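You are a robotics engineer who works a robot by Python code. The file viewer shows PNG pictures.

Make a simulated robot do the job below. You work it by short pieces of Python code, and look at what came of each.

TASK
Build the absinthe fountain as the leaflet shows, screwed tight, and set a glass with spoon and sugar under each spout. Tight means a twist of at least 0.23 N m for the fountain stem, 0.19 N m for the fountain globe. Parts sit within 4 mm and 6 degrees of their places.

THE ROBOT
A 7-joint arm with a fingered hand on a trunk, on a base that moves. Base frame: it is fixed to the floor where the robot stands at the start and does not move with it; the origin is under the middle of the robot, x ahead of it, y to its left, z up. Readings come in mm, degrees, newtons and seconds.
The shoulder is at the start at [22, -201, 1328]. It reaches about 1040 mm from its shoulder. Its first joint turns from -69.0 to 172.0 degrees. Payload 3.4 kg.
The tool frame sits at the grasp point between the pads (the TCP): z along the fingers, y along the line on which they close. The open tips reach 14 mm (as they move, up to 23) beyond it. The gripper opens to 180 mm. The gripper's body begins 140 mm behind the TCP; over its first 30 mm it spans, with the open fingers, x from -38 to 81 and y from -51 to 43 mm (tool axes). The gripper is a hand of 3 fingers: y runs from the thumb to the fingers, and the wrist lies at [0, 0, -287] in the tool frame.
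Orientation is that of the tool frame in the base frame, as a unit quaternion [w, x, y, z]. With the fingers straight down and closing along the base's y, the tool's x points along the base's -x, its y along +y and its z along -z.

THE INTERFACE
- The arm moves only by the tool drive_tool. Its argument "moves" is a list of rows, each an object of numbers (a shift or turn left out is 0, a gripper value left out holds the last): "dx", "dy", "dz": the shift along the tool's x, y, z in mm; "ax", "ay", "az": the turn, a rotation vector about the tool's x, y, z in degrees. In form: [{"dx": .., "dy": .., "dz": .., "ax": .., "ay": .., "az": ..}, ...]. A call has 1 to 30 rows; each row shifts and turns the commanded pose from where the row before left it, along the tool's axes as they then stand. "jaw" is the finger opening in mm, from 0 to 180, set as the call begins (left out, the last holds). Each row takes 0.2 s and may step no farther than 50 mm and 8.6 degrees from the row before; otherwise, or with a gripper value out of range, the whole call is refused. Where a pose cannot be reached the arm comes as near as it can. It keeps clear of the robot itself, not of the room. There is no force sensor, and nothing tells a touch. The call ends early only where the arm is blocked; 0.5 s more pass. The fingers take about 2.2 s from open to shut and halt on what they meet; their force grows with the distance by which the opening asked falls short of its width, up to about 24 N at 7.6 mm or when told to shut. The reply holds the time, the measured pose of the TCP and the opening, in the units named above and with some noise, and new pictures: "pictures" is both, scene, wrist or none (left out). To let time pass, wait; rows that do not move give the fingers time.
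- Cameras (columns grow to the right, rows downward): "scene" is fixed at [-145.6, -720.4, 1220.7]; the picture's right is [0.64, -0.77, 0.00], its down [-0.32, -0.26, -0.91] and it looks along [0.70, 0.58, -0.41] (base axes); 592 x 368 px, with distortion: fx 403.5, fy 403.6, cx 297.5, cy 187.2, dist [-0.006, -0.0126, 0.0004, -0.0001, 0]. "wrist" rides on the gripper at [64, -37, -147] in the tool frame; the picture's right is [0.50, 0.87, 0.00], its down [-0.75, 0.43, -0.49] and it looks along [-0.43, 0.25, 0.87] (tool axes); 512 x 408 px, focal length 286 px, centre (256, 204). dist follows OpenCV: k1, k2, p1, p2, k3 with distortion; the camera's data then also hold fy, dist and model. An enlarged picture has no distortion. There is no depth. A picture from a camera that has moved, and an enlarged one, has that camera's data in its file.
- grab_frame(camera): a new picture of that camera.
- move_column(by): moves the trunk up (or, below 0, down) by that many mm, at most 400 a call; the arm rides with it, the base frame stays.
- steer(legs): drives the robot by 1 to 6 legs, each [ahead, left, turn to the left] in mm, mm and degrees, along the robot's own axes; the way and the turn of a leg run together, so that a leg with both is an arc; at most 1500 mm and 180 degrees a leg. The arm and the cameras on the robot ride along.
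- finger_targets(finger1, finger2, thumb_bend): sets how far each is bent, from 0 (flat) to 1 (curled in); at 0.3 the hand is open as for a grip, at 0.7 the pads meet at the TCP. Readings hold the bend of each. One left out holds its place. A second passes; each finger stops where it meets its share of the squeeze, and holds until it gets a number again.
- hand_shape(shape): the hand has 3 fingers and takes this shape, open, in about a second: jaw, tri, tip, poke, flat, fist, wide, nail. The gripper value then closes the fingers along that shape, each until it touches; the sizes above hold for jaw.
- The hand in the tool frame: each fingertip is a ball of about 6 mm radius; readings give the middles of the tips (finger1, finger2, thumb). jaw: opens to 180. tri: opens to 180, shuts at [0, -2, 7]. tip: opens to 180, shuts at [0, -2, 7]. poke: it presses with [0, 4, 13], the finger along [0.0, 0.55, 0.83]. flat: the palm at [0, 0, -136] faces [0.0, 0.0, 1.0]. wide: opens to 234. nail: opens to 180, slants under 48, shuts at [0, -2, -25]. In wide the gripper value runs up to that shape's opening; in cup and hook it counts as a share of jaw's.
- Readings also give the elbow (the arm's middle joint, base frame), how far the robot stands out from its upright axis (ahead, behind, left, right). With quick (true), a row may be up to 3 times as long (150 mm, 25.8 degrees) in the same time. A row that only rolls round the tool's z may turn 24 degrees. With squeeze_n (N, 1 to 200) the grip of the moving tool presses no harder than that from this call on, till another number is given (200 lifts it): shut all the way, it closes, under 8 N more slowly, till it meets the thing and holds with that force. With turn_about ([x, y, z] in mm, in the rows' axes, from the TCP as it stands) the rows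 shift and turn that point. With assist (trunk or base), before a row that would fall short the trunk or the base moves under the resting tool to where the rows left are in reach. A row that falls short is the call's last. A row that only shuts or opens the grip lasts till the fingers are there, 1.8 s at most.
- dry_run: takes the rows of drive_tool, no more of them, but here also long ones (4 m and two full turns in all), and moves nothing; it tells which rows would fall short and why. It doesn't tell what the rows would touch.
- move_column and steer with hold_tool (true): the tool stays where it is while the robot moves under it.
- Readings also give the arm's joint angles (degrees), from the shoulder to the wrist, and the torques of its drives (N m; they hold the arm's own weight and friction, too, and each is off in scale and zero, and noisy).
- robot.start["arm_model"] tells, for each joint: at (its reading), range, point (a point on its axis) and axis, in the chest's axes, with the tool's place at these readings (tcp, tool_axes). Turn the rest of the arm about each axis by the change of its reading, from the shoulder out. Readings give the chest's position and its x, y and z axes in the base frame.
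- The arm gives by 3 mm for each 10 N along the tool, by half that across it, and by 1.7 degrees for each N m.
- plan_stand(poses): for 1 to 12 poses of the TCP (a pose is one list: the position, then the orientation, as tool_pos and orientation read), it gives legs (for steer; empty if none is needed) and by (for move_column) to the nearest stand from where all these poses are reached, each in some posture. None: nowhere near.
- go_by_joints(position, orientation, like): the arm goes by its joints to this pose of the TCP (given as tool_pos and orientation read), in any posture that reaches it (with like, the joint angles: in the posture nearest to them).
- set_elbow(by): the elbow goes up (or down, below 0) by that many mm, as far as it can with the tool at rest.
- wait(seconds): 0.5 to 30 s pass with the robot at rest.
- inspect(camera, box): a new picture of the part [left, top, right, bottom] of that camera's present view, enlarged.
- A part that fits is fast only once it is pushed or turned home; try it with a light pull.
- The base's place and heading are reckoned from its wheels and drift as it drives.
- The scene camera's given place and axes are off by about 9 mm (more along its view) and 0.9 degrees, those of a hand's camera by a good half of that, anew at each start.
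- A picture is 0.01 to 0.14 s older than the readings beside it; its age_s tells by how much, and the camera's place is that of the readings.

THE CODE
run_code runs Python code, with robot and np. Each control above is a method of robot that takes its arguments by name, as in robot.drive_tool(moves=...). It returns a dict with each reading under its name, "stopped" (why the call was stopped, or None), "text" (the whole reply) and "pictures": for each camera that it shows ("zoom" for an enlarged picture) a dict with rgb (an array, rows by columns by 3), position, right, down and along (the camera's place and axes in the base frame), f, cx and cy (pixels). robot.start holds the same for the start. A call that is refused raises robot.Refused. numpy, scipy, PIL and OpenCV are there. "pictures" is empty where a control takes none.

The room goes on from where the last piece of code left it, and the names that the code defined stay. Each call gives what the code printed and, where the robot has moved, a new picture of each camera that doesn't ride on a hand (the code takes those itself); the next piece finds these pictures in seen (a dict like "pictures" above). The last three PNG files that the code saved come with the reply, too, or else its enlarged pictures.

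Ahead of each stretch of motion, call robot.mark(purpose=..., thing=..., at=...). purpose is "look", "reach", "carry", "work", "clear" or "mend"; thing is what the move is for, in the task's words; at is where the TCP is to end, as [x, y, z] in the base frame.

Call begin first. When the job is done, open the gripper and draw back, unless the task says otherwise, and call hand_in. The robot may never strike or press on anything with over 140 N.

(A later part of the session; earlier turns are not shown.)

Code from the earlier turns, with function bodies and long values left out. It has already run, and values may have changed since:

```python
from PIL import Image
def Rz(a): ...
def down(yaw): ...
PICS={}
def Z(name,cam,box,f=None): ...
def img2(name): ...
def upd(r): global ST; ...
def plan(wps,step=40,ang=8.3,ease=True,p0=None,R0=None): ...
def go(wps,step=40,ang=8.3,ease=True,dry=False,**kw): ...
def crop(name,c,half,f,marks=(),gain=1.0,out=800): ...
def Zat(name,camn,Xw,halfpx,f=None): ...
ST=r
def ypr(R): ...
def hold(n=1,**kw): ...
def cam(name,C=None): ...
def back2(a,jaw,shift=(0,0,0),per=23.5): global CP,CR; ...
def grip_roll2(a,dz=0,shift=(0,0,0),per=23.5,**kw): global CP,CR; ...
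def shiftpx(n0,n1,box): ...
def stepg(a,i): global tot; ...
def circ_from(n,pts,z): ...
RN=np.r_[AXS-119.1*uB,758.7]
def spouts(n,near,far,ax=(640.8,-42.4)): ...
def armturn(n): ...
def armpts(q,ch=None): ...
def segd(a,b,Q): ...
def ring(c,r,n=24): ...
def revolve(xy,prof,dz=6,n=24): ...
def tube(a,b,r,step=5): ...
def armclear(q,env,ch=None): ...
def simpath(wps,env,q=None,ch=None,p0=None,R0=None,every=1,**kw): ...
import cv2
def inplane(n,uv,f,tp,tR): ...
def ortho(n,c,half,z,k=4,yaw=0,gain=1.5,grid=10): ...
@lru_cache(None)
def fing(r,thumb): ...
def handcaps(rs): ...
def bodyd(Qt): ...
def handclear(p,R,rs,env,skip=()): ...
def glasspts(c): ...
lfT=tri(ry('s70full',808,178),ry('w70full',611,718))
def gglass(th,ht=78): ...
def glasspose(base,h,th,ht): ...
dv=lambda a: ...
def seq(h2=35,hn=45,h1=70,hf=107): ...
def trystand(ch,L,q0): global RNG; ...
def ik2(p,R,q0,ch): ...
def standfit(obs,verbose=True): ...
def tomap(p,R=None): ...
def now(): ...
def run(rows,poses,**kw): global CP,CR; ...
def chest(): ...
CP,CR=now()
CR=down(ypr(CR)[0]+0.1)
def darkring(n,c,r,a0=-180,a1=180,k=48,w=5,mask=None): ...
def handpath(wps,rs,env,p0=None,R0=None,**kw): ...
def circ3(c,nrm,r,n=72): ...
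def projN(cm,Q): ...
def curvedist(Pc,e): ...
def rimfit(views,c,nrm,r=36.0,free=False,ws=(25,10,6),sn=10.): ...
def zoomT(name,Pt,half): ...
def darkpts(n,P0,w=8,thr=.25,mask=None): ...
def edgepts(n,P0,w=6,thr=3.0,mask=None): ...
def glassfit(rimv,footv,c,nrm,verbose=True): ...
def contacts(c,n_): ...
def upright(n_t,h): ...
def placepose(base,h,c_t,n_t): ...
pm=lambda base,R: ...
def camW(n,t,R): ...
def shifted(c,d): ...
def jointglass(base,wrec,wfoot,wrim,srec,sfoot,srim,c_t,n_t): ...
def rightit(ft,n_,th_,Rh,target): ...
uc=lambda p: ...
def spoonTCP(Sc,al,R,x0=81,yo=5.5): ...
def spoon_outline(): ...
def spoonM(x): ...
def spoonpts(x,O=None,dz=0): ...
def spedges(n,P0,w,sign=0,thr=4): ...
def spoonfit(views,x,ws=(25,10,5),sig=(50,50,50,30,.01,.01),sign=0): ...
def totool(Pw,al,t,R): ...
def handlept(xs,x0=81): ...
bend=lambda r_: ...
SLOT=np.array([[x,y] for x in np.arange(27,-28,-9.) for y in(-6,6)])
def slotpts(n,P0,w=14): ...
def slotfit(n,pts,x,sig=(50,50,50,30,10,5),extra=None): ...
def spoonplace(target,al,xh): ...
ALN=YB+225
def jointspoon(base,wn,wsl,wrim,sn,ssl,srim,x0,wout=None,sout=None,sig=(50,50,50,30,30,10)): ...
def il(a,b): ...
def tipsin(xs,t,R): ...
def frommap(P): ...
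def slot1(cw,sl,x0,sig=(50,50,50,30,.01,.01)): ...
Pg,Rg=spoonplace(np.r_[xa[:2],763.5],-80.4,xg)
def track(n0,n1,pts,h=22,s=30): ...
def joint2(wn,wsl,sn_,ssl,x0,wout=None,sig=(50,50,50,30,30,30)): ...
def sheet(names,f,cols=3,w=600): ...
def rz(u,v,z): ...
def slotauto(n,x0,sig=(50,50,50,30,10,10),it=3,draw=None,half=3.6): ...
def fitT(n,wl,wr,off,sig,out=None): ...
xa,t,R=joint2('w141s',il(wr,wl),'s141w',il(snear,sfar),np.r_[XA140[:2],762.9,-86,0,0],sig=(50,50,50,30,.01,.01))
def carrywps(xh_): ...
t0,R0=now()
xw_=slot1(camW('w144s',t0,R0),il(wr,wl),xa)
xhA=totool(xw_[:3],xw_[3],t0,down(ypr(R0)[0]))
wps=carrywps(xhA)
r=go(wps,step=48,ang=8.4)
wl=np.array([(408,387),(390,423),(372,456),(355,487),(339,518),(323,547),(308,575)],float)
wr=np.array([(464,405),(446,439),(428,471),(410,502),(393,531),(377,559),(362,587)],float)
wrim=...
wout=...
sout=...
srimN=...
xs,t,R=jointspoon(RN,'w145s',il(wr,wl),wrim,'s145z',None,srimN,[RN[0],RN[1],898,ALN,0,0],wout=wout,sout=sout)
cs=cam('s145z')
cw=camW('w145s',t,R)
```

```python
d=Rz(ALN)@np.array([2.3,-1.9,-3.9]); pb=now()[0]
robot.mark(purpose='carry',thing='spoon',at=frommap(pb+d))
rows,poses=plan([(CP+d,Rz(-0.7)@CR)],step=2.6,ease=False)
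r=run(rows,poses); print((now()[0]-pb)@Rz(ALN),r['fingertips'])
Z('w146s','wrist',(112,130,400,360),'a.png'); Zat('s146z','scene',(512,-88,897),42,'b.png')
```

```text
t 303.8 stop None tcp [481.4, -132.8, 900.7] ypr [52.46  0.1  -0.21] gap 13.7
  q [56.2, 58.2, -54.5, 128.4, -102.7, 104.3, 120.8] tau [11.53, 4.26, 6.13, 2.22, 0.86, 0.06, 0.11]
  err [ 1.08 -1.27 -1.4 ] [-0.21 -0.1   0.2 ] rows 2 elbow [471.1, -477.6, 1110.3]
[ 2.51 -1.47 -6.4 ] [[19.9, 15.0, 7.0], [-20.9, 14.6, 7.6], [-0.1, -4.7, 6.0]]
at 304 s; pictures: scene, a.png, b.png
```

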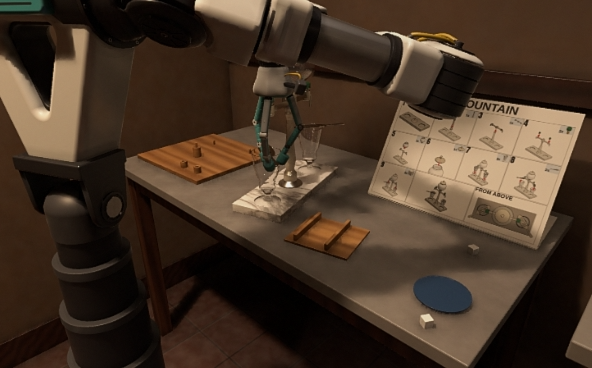

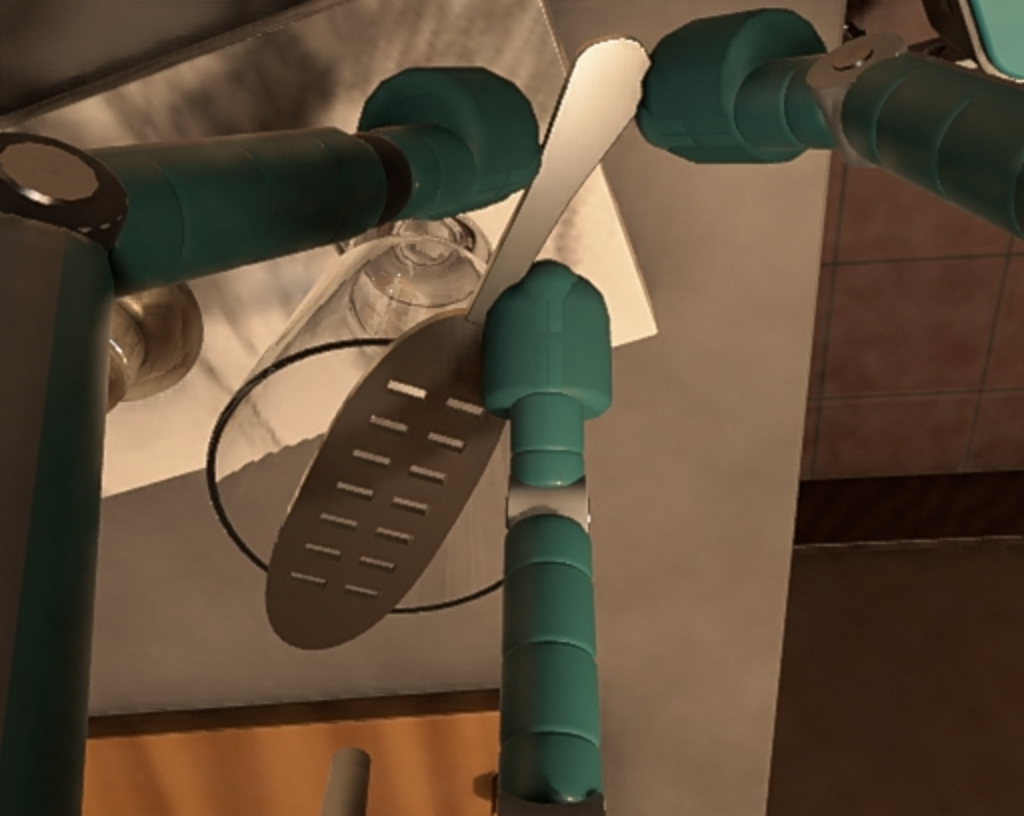

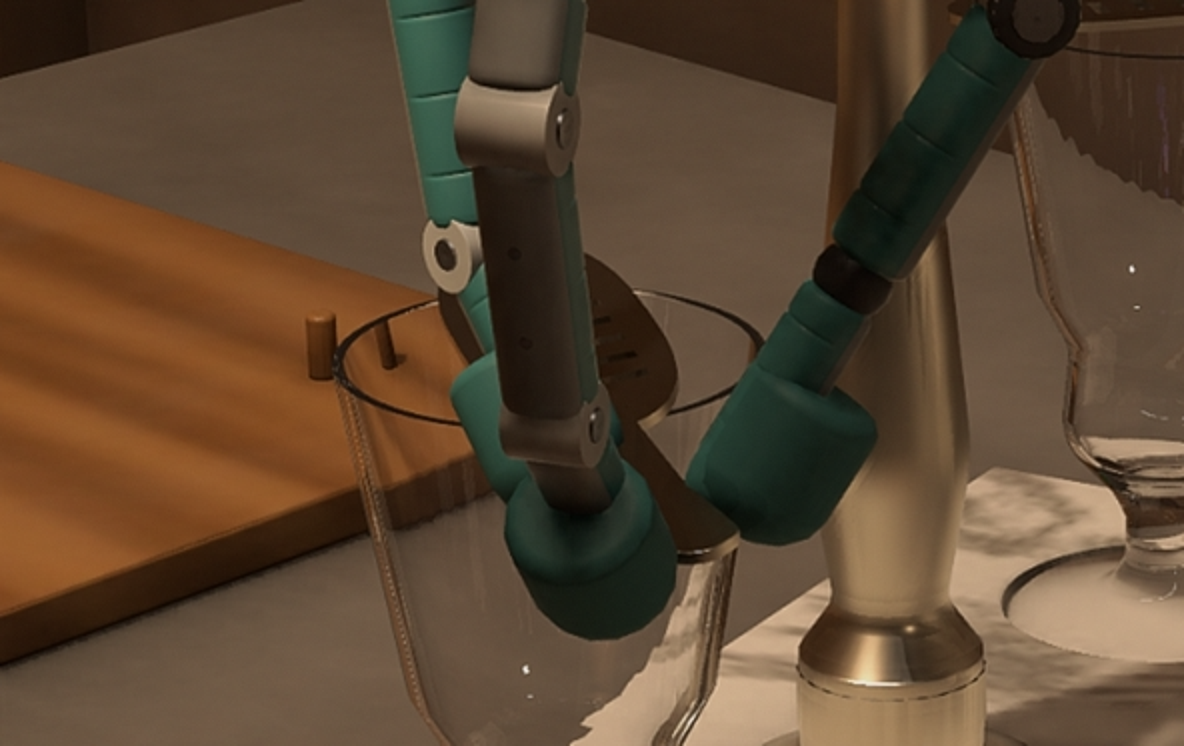

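```python
wl=np.array([(407,389),(389,425),(371,458),(355,490),(339,520),(323,550),(308,579)],float)
wr=np.array([(464,407),(446,441),(428,473),(411,504),(394,534),(378,563),(362,591)],float)
wrim=np.array([(392,342),(350,343),(310,352),(270,370),(240,396),(219,430),(210,470),(216,505),(235,538),(265,568),(392,610),(425,608),(465,599),(500,584)],float)
wout=np.array([(430,319),(400,340),(370,375),(342,412),(300,485),(274,553),(266,595),(274,626),(300,646),(330,646),(365,629),(405,596),(440,549),(475,488),(497,442),(472,305),(495,255),(520,200),(548,140),(572,75),(590,46),(620,38),(645,50),(625,130),(585,180),(545,240)],float)
sout=np.array([(590,254),(615,273),(645,305),(668,343),(678,378),(670,398),(439,300),(441,320),(455,348),(468,366),(645,432),(688,487),(736,526),(728,541),(700,550)],float)
srimN=np.array([(435,301),(400,311),(365,327),(342,350),(338,372),(360,395),(400,411),(440,421),(460,424),(672,412),(700,402),(730,391),(665,296),(700,304),(740,321),(760,340),(640,291)],float)
xs,t,R=jointspoon(RN,'w146s',il(wr,wl),wrim,'s146z',None,srimN,[RN[0],RN[1],895,ALN,0,0],wout=wout,sout=sout)
tipsin(xs,t,R); print(t,CP,(xs[:3]-np.r_[RN[:2],894.5])@Rz(ALN))
print(shiftpx('s145z','s146z',(330,300,430,430)))
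```

```text
spoon-glass [-0.1  -1.36  1.77] ypr [236.13   0.5    6.99] hand [ 0.4 -1.6  2.4] scene [0.4 0.4 0.5] med 0.43
  tip 0 [19.9, 15.0, 7.0] in spoon [ 96.6 -11.4   2.1]
  tip 1 [-20.9, 14.6, 7.6] in spoon [55.9 -8.4  0.7]
  tip 2 [-0.1, -4.7, 6.0] in spoon [78.   9.6  0.4]
[ 485.16 -134.61  903.1 ] [ 483.73 -131.76  902.1 ] [1.19 0.66 1.77]
(array([ 0.01, -0.01], dtype=float32), 0.999)
at 304 s; pictures: none, as the robot has not moved
```

```python
robot.mark(purpose='clear',thing='spoon',at=frommap(now()[0]+[0,0,20]))
r=hold(1,jaw=45)
Z('w147s','wrist',(112,130,400,360),'a.png'); Zat('s147z','scene',(512,-88,897),42,'b.png')
```

```text
t 305.4 stop None tcp [481.3, -132.8, 900.7] ypr [52.46  0.05 -0.1 ] gap 46.2
  q [56.2, 58.2, -54.4, 128.4, -102.6, 104.3, 120.8] tau [11.95, 4.13, 5.87, 1.86, 0.83, 0.17, 0.07]
  tips [[24.9, 15.1, 7.5], [-27.8, 15.6, 8.2], [0.2, -29.0, 6.8]]
at 305 s; pictures: scene, a.png, b.png
```

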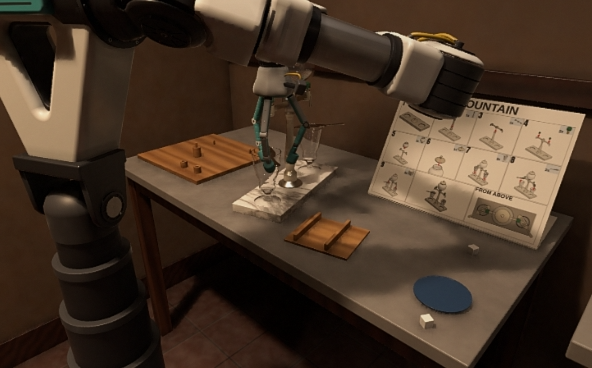

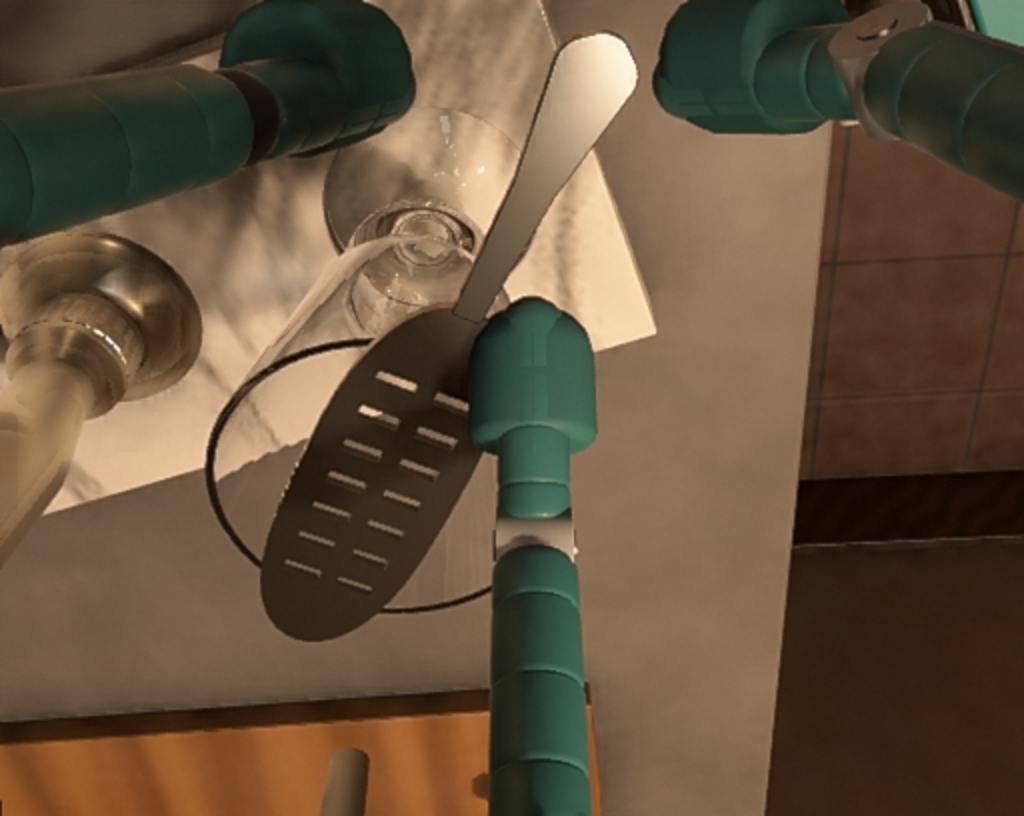

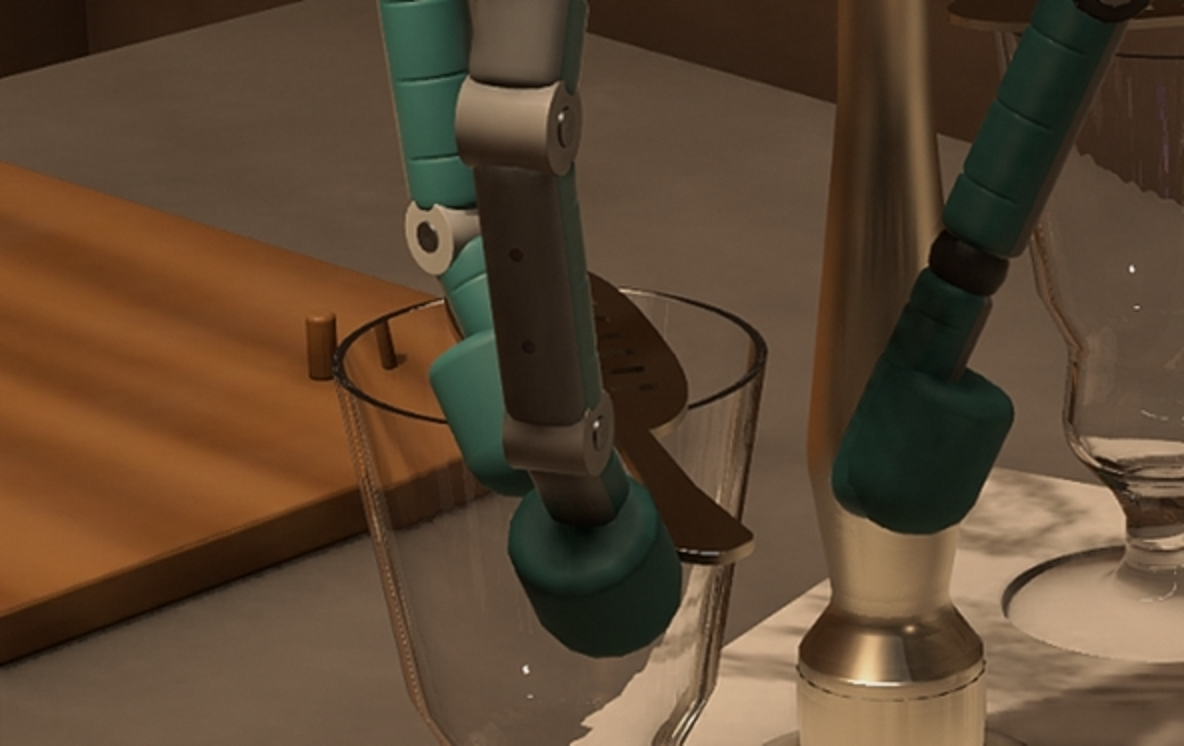

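```python
wl=np.array([(397,382),(379,417),(362,450),(347,481),(332,511),(317,541),(303,570)],float)
wr=np.array([(454,404),(437,437),(419,469),(402,499),(386,529),(370,558),(355,585)],float)
wrim=np.array([(372,342),(340,344),(310,352),(270,370),(240,396),(219,430),(210,470),(216,505),(235,538),(258,564),(385,610),(425,608),(465,599),(490,590)],float)
wout=np.array([(420,315),(390,333),(360,364),(333,400),(293,475),(268,540),(261,585),(269,618),(295,638),(325,639),(360,623),(398,592),(432,545),(465,487),(456,303),(480,250),(505,195),(532,130),(555,65),(575,40),(605,32),(630,48),(637,75),(610,125),(570,178),(530,240),(495,298)],float)
sout=np.array([(592,273),(620,293),(650,322),(675,357),(688,388),(680,410),(655,430),(700,487),(750,530),(742,545),(710,553)],float)
srimN=np.array([(435,301),(400,311),(365,327),(342,350),(338,372),(360,395),(400,411),(440,421),(692,405),(730,391),(755,373),(764,352),(665,296),(700,304),(740,321),(640,291)],float)
xs,t,R=jointspoon(RN,'w147s',il(wr,wl),wrim,'s147z',None,srimN,[RN[0],RN[1],895,ALN,0,0],wout=wout,sout=sout)
tipsin(xs,t,R); print(t,CP,(xs[:3]-np.r_[RN[:2],894.5])@Rz(ALN))
print(shiftpx('s145z','s147z',(330,300,430,430)))
cs=cam('s147z');cw=camW('w147s',t,R)
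crop('w147s',(440,350),330,'a.png',marks=[projN(cw,spoonpts(xs)),projN(cw,spoonpts(xs,SLOT)),projN(cw,circ3(np.r_[RN[:2],891.7],[0,0,1],36,90))],out=900,gain=1.3)
crop('s147z',(570,380),260,'b.png',marks=[projN(cs,spoonpts(xs)),projN(cs,spoonpts(xs,SLOT)),projN(cs,circ3(np.r_[RN[:2],891.7],[0,0,1],36,90))],out=900,gain=1.8)
```

```text
spoon-glass [ 2.07 -1.2  -0.69] ypr [236.75  -0.37   0.9 ] hand [ 0.6 -1.3  1.9] scene [0.2 0.4 0.6] med 0.48
  tip 0 [24.9, 15.1, 7.5] in spoon [102.4 -14.8   0.8]
  tip 1 [-27.8, 15.6, 8.2] in spoon [ 49.8 -11.2   0.4]
  tip 2 [0.2, -29.0, 6.8] in spoon [81.3 31.1  1. ]
[ 485.35 -134.3   902.56] [ 483.73 -131.76  902.1 ] [-0.13  2.39 -0.69]
(array([0.01, 0.02], dtype=float32), 0.999)
at 305 s; pictures: a.png, b.png
```

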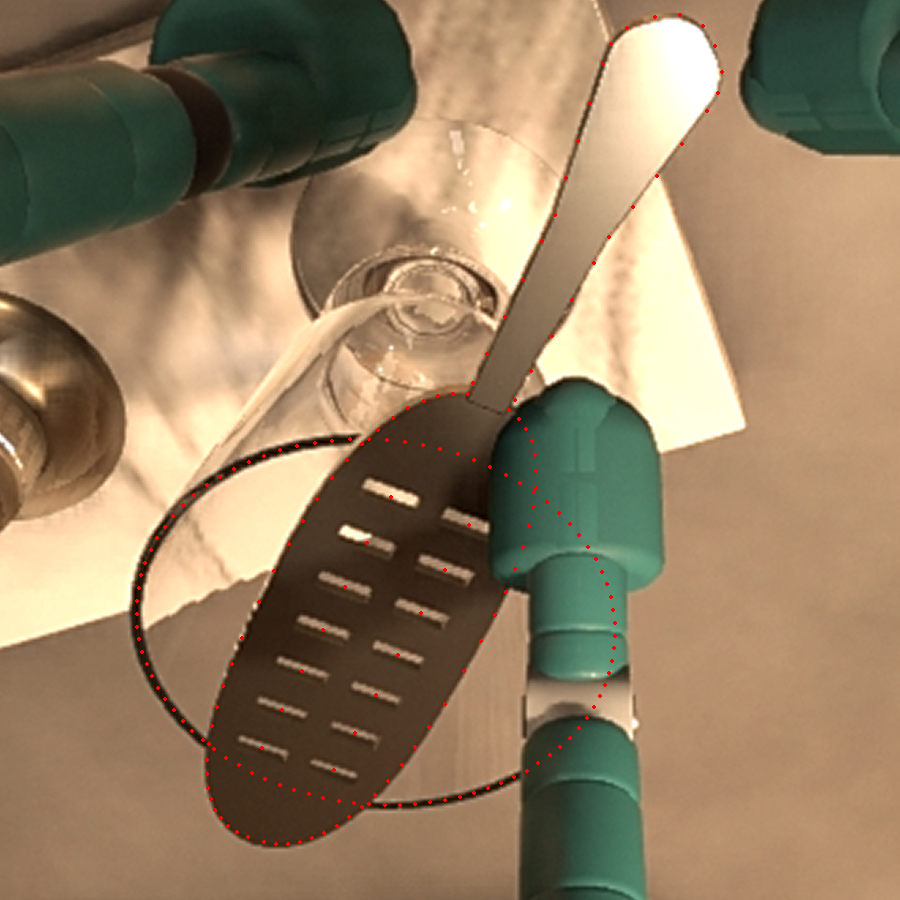

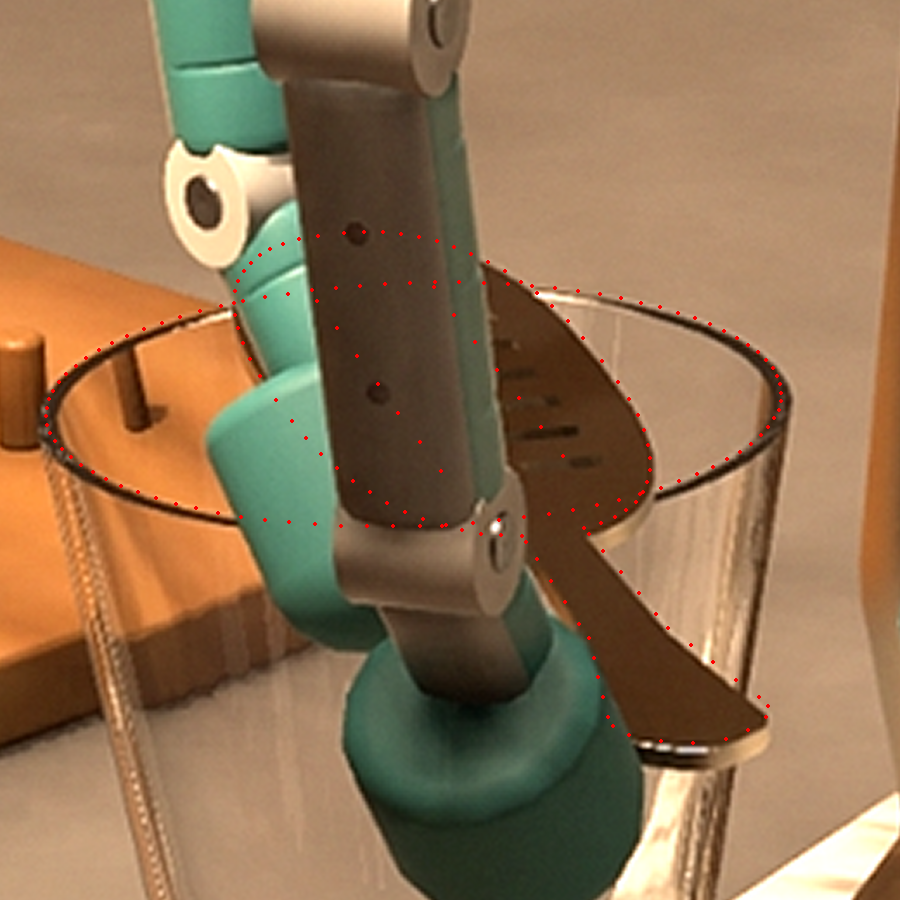

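```python
XSN=xs.copy()
print([k for k in PICS if not (k[0] in 'ws' and k[1:3].isdigit())])
import os,glob
print(sorted(glob.glob('*.png'),key=os.path.getmtime)[-5:], [f for f in glob.glob('*.png') if not f[0].isdigit()])
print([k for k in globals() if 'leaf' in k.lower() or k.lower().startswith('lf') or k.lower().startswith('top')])
```

```text
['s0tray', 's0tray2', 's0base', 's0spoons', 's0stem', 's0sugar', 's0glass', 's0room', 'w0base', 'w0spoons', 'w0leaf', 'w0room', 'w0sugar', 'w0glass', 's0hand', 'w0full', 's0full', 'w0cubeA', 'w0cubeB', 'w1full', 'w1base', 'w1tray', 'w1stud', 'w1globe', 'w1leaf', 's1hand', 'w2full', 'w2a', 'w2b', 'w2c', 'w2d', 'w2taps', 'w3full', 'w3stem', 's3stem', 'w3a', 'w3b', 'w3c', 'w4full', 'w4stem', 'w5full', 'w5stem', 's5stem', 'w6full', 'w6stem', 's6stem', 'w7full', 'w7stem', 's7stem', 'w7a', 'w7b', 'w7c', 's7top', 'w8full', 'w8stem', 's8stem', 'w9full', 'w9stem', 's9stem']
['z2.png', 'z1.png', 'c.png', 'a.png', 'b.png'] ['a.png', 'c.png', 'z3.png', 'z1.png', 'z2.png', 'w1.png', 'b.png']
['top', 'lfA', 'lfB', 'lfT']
at 305 s; pictures: none, as the robot has not moved
```

```python
for n in ('top','lfA','lfB','lfT'):
    v=globals()[n]; print(n,type(v),getattr(v,'size',None) if not isinstance(v,np.ndarray) else v.shape, v if isinstance(v,np.ndarray) and v.size<10 else '')
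print([k for k in PICS if any(s in k for s in('leaf','lf','top','L'))])
for f in ('z1.png','z2.png','z3.png','w1.png'):
    print(f,Image.open(f).size)
sheet_=Image.new('RGB',(1600,1000))
for i,f in enumerate(('z1.png','z2.png','z3.png','w1.png')):
    im=Image.open(f); im.thumbnail((800,500)); sheet_.paste(im,((i%2)*800,(i//2)*500))
sheet_.save('a.png')
```

```text
top <class 'numpy.ndarray'> (3,) [ -0.02 -10.83  30.05]
lfA <class 'numpy.ndarray'> (3,) [ 755.4 -221.1  744.8]
lfB <class 'numpy.ndarray'> (3,) [ 739.64 -640.05  744.8 ]
lfT <class 'tuple'> None 
['w0leaf', 'w1leaf', 's7top', 's21top', 's92lf', 's92lf2']
z1.png (800, 800)
z2.png (1024, 816)
z3.png (1184, 746)
w1.png (512, 408)
at 305 s; pictures: a.png
```

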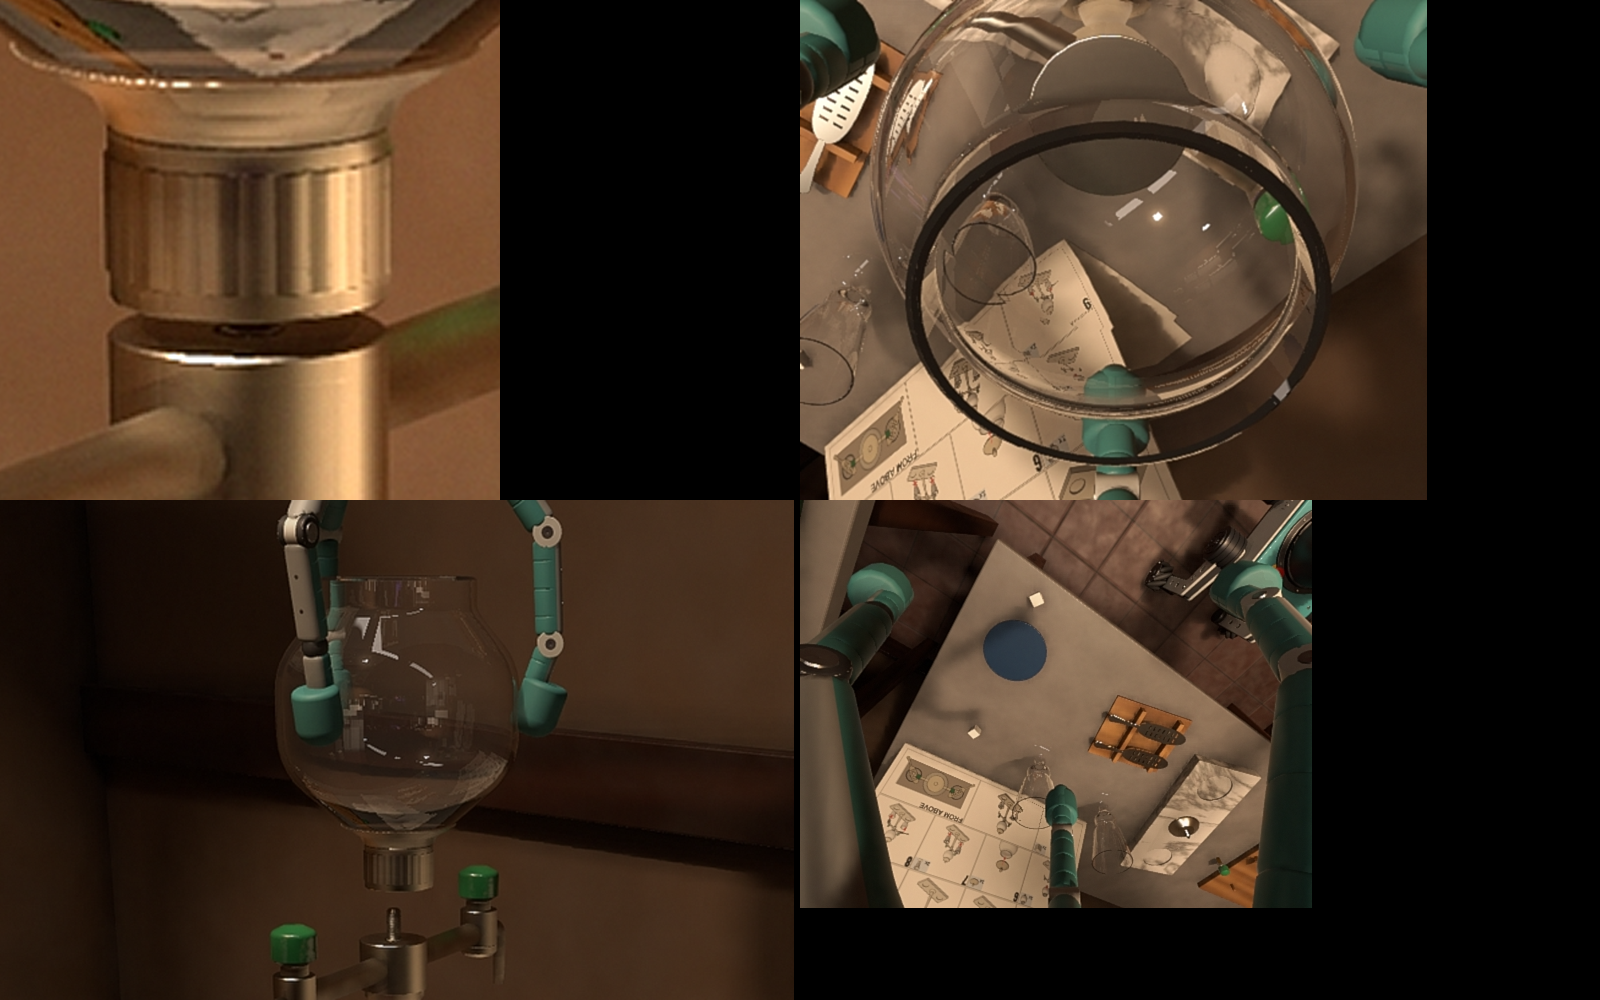

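```python
Z('s148lf','scene',(456,188,544,243)); im=img2('s148lf'); Image.fromarray(np.clip(np.asarray(im)*1.6,0,255).astype(np.uint8)).save('a.png'); print(lfT)
```

```text
(array([ 902.15, -227.31, 1003.07]), [0.71, 0.71])
at 305 s; pictures: a.png
```

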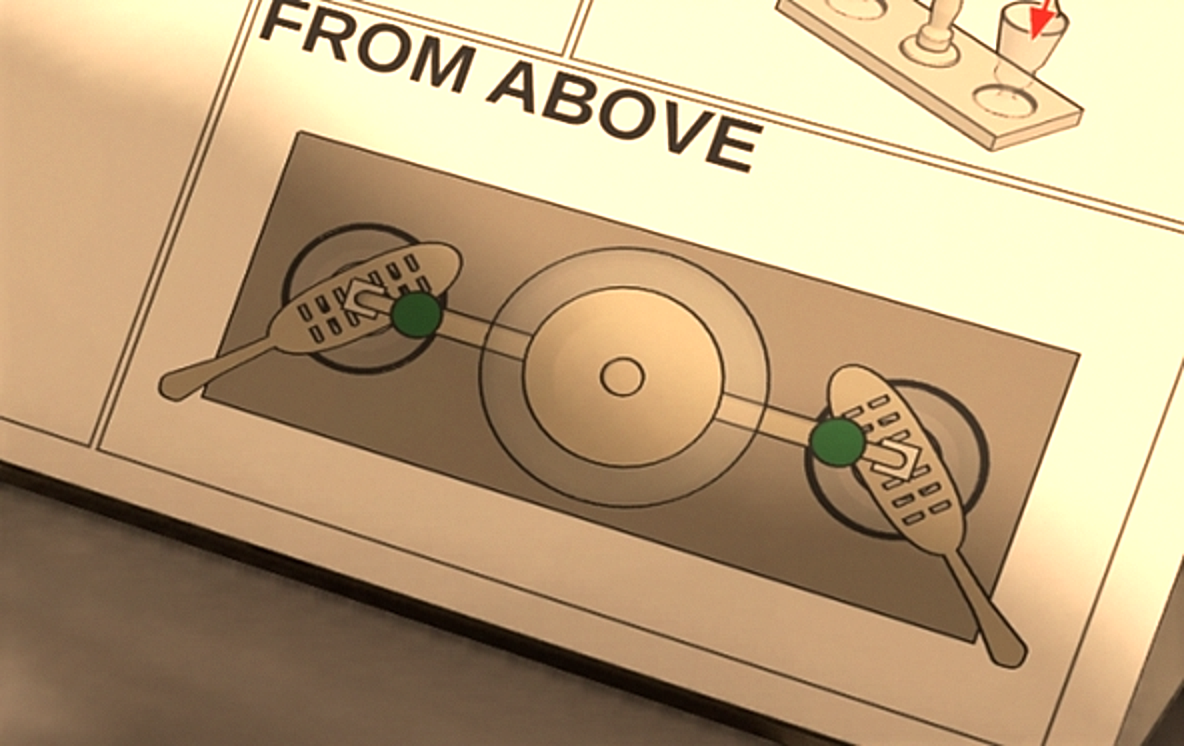

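```python
src=np.array([(300,131),(1080,354),(975,643),(203,396)],np.float32)
def rect(n,src,L,W,k=4,pad=45):
    dst=np.array([(-L/2,-W/2),(L/2,-W/2),(L/2,W/2),(-L/2,W/2)],np.float32)
    H=cv2.getPerspectiveTransform(src,(dst+[L/2+pad,W/2+pad]).astype(np.float32)*k)
    return cv2.warpPerspective(np.asarray(img2(n)),H,(int((L+2*pad)*k),int((W+2*pad)*k)),flags=cv2.INTER_CUBIC),cv2.getPerspectiveTransform(src,dst)
o,H=rect('s148lf',src,340,130)
Image.fromarray(np.clip(o*1.7,0,255).astype(np.uint8)).save('a.png')
Z('s148l','scene',(473,201,493,219)); Image.fromarray(np.clip(np.asarray(img2('s148l'))*2.2,0,255).astype(np.uint8)).save('b.png')
Z('s148r','scene',(513,213,533,231)); Image.fromarray(np.clip(np.asarray(img2('s148r'))*1.8,0,255).astype(np.uint8)).save('c.png')
```

```text
at 305 s; pictures: a.png, b.png, c.png
```

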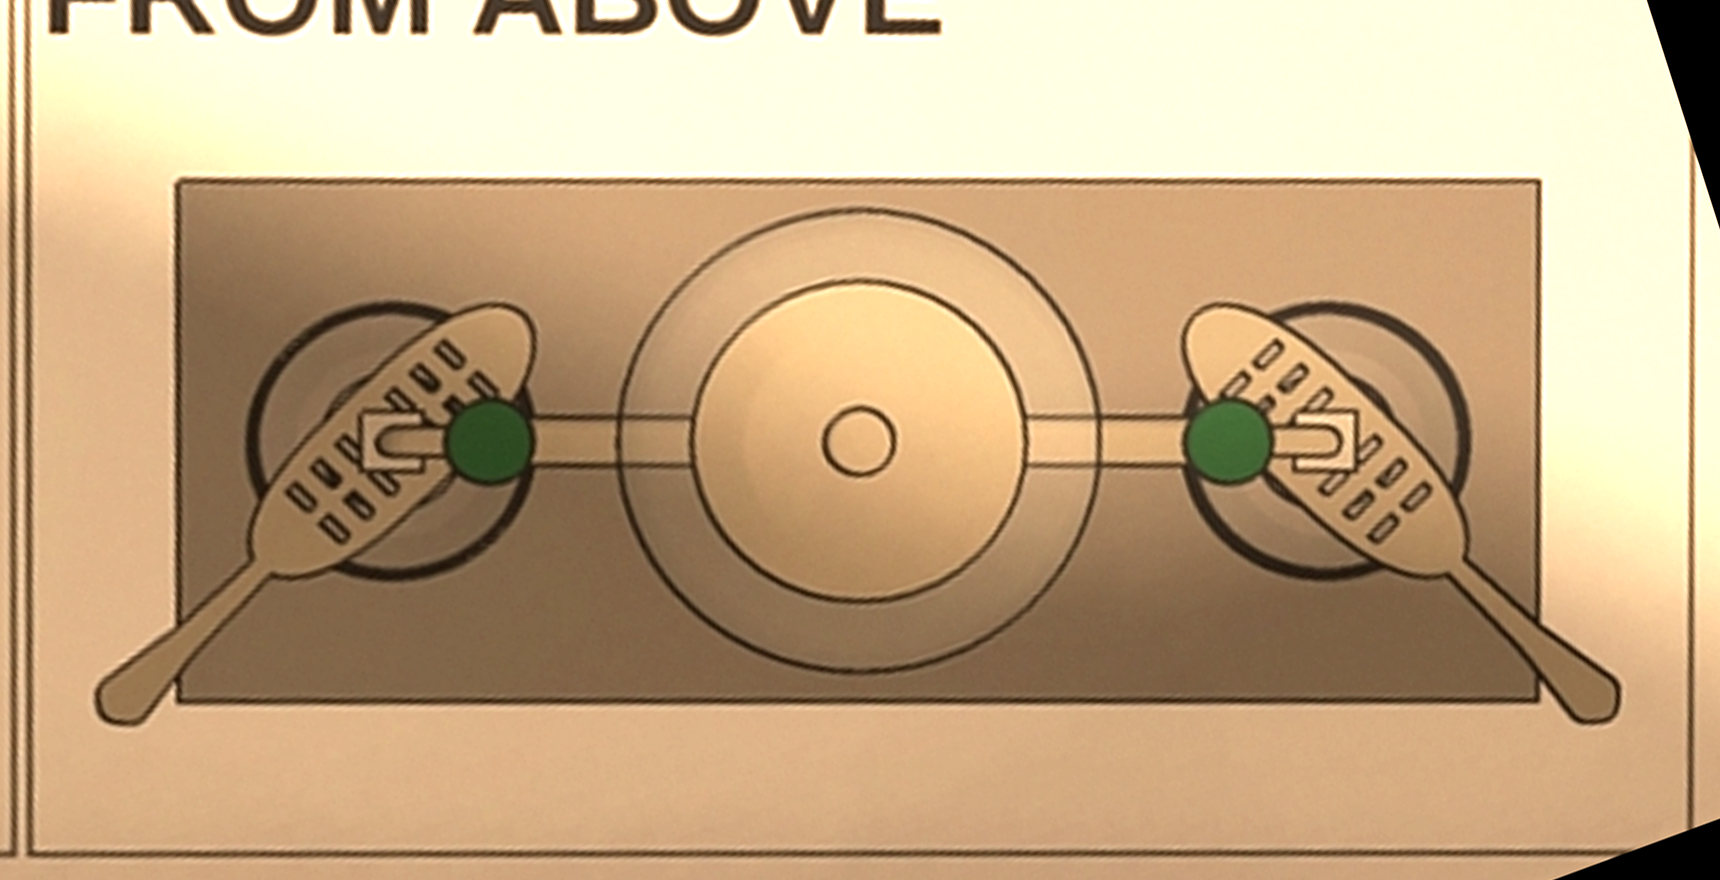

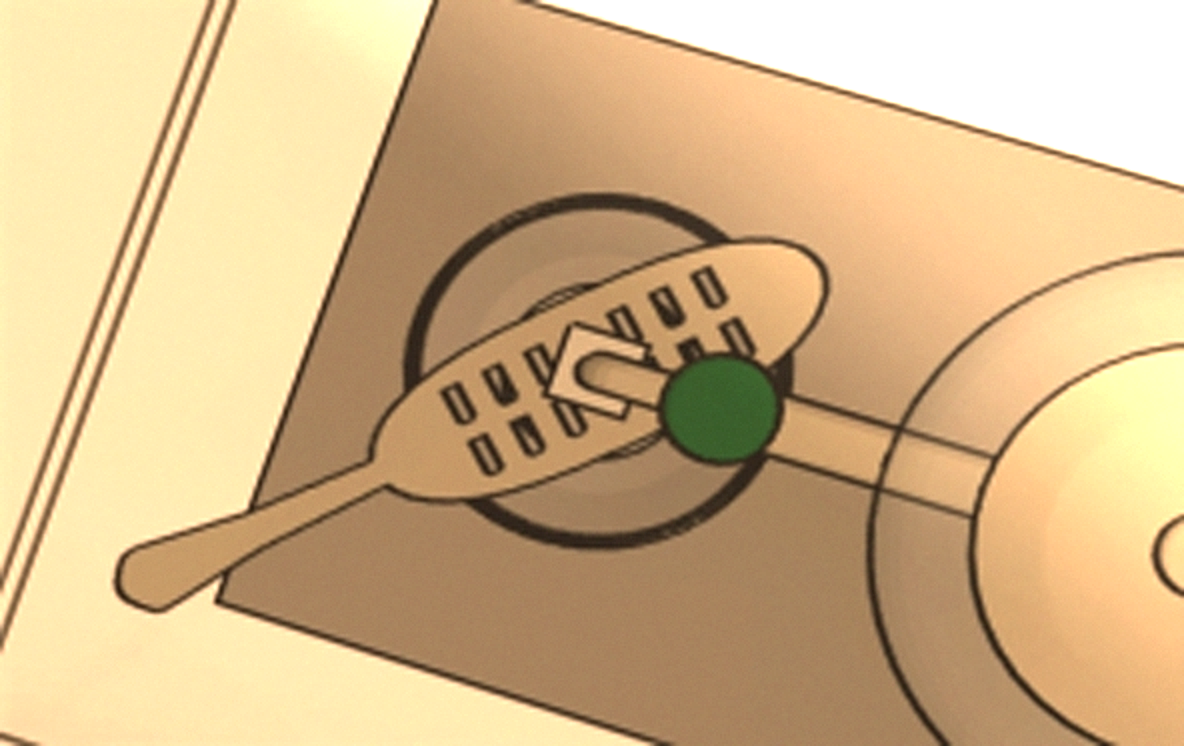

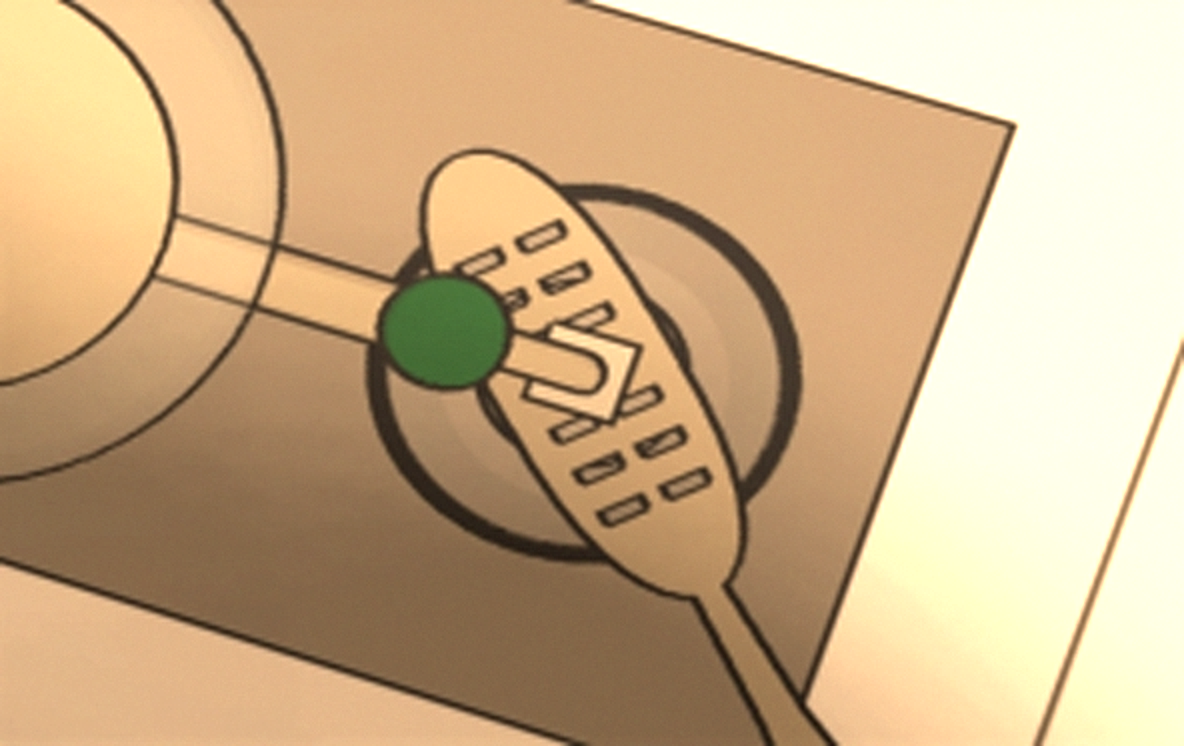

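```python
xf=np.array([-76.2,7.5,7.6,-5.6])
Pf,Rf=spoonplace(np.r_[RN[:2],894.3],ALN,xf); print(Pf,ypr(Rf),'move',(Pf-t)@CR)
tgt=CP+(Pf-t)+0.3*(t-CP)
robot.mark(purpose='mend',thing='spoon',at=frommap(now()[0]+Pf-t))
rows,poses=plan([(tgt,Rf)],step=3,ease=False)
r=run(rows,poses); print(r['fingertips'])
Z('w149s','wrist',(112,130,400,360),'a.png'); Zat('s149z','scene',(512,-88,897),42,'b.png')
```

```text
[ 482.66 -130.06  901.9 ] [51.1  0.   0. ] move [-1.69  4.73  0.66]
t 306.4 stop None tcp [478.0, -129.4, 900.6] ypr [51.18  0.05 -0.1 ] gap 44.4
  q [56.1, 57.6, -54.6, 128.5, -102.9, 104.4, 122.4] tau [11.4, 4.08, 5.99, 2.31, 0.78, 0.09, 0.17]
  err [-0.1  -1.34 -0.98] [-0.1  -0.05 -0.12] rows 2 elbow [472.4, -470.2, 1110.8]
[[24.9, 15.1, 7.5], [-24.7, 15.4, 8.2], [0.2, -29.0, 6.8]]
at 306 s; pictures: scene, a.png, b.png
```

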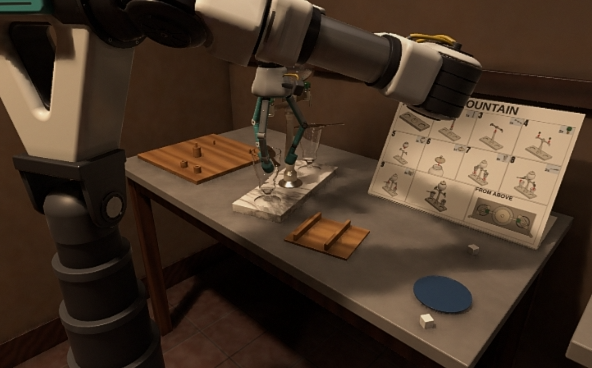

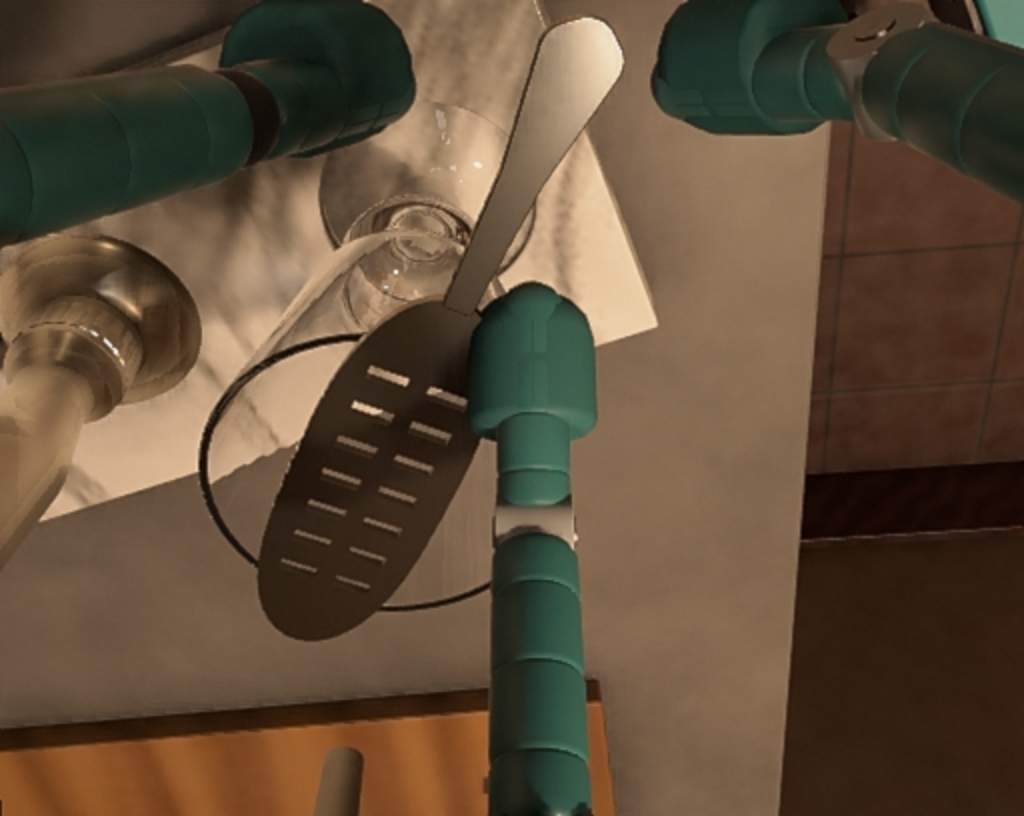

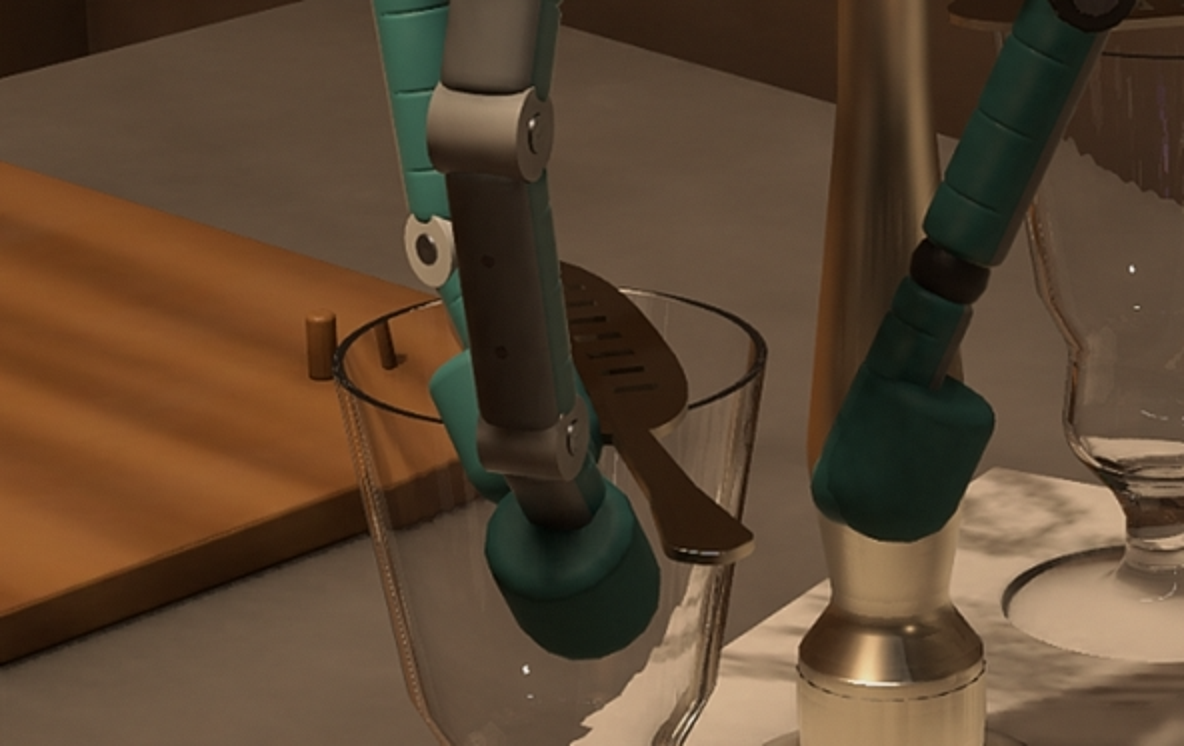

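```python
wl=np.array([(389,377),(372,412),(357,446),(342,478),(327,509),(313,538),(299,567)],float)
wr=np.array([(448,398),(431,432),(414,465),(398,496),(383,526),(368,555),(353,583)],float)
wrim=np.array([(358,337),(330,341),(300,350),(262,369),(233,395),(213,428),(203,468),(209,503),(229,537),(255,564),(383,608),(425,605),(465,595),(488,586)],float)
wout=np.array([(412,308),(383,327),(354,358),(327,395),(288,472),(265,540),(259,585),(267,617),(293,637),(323,638),(358,621),(395,590),(428,543),(460,485),(447,295),(470,240),(494,185),(520,120),(541,50),(560,25),(590,17),(615,33),(624,62),(598,112),(558,168),(519,230),(485,290)],float)
sout=np.array([(565,263),(592,273),(620,293),(650,322),(675,357),(688,388),(680,410),(655,430),(700,487),(750,530),(742,545),(710,553),(668,545),(650,500),(615,440)],float)
xs,t,R=jointspoon(RN,'w149s',il(wr,wl),wrim,'s149z',None,srimN,XSN,wout=wout,sout=sout,sig=(50,50,50,30,.3,.3))
tipsin(xs,t,R); print(t,Pf,(xs[:3]-np.r_[RN[:2],894.5])@Rz(ALN))
def intarget(v): return (t+R@np.array(v,float)-np.r_[RN[:2],xs[2]])@Rz(ALN)
for r_ in (20,21,22,23,24,25):
    print(r_,intarget([.866*r_,.5*r_,7]).round(1),intarget([-.866*r_,.5*r_,7]).round(1))
for r_ in (8,9,10,11,12): print(r_,intarget([0,-r_,7]).round(1))
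```

```text
spoon-glass [ 1.6  -1.7  -0.42] ypr [236.58  -0.4    0.88] hand [ 1.6 -2.4  1.4] scene [0.2 0.4 0.6] med 0.47
  tip 0 [24.9, 15.1, 7.5] in spoon [100.8 -18.2  -0. ]
  tip 1 [-24.7, 15.4, 8.2] in spoon [ 51.4 -13.6  -0.5]
  tip 2 [0.2, -29.0, 6.8] in spoon [80.5 28.1  0.1]
[ 483.   -132.04  901.97] [ 482.66 -130.06  901.9 ] [ 0.54  2.27 -0.42]
20 [ 94.3 -10.3   0.9] [59.8 -6.8  0.9]
21 [ 95.1 -10.9   0.9] [58.9 -7.2  0.9]
22 [ 95.9 -11.4   0.9] [58.  -7.6  0.9]
23 [ 96.7 -12.    0.9] [57.1 -8.1  0.9]
24 [ 97.5 -12.6   0.9] [56.2 -8.5  0.9]
25 [ 98.3 -13.2   0.9] [55.3 -8.9  0.9]
8 [78.8  9.4  0.9]
9 [78.9 10.4  0.9]
10 [79.  11.4  0.9]
11 [79.1 12.4  0.9]
12 [79.2 13.3  0.9]
at 306 s; pictures: none, as the robot has not moved
```

```python
robot.mark(purpose='mend',thing='spoon',at=[float(v) for v in ST['tool_pos']])
r=hold(1,jaw=35,squeeze_n=6)
r=upd(robot.finger_targets(thumb_bend=bend(8.8))); print(r['fingertips'],r['bend'])
Z('w150s','wrist',(112,130,400,360),'a.png'); Zat('s150z','scene',(512,-88,897),42,'b.png')
```

```text
t 307.4 stop None tcp [477.7, -129.4, 900.6] ypr [51.18  0.05 -0.1 ] gap 34.1
  q [56.1, 57.6, -54.6, 128.5, -102.9, 104.4, 122.4] tau [11.93, 4.07, 6.06, 2.24, 0.82, 0.14, 0.13]
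  tips [[19.4, 11.0, 6.6], [-19.5, 11.2, 6.5], [0.1, -24.2, 6.3]]
t 308.6 stop None tcp [477.7, -129.4, 900.6] ypr [51.18  0.05 -0.1 ] gap 16.2
  q [56.1, 57.6, -54.6, 128.5, -102.9, 104.4, 122.4] tau [11.88, 3.82, 6.24, 2.07, 0.87, 0.16, 0.05]
[[21.2, 11.8, 7.0], [-21.3, 11.6, 7.4], [0.7, -10.8, 7.0]] [0.62, 0.62, 0.68]
at 309 s; pictures: scene, a.png, b.png
```

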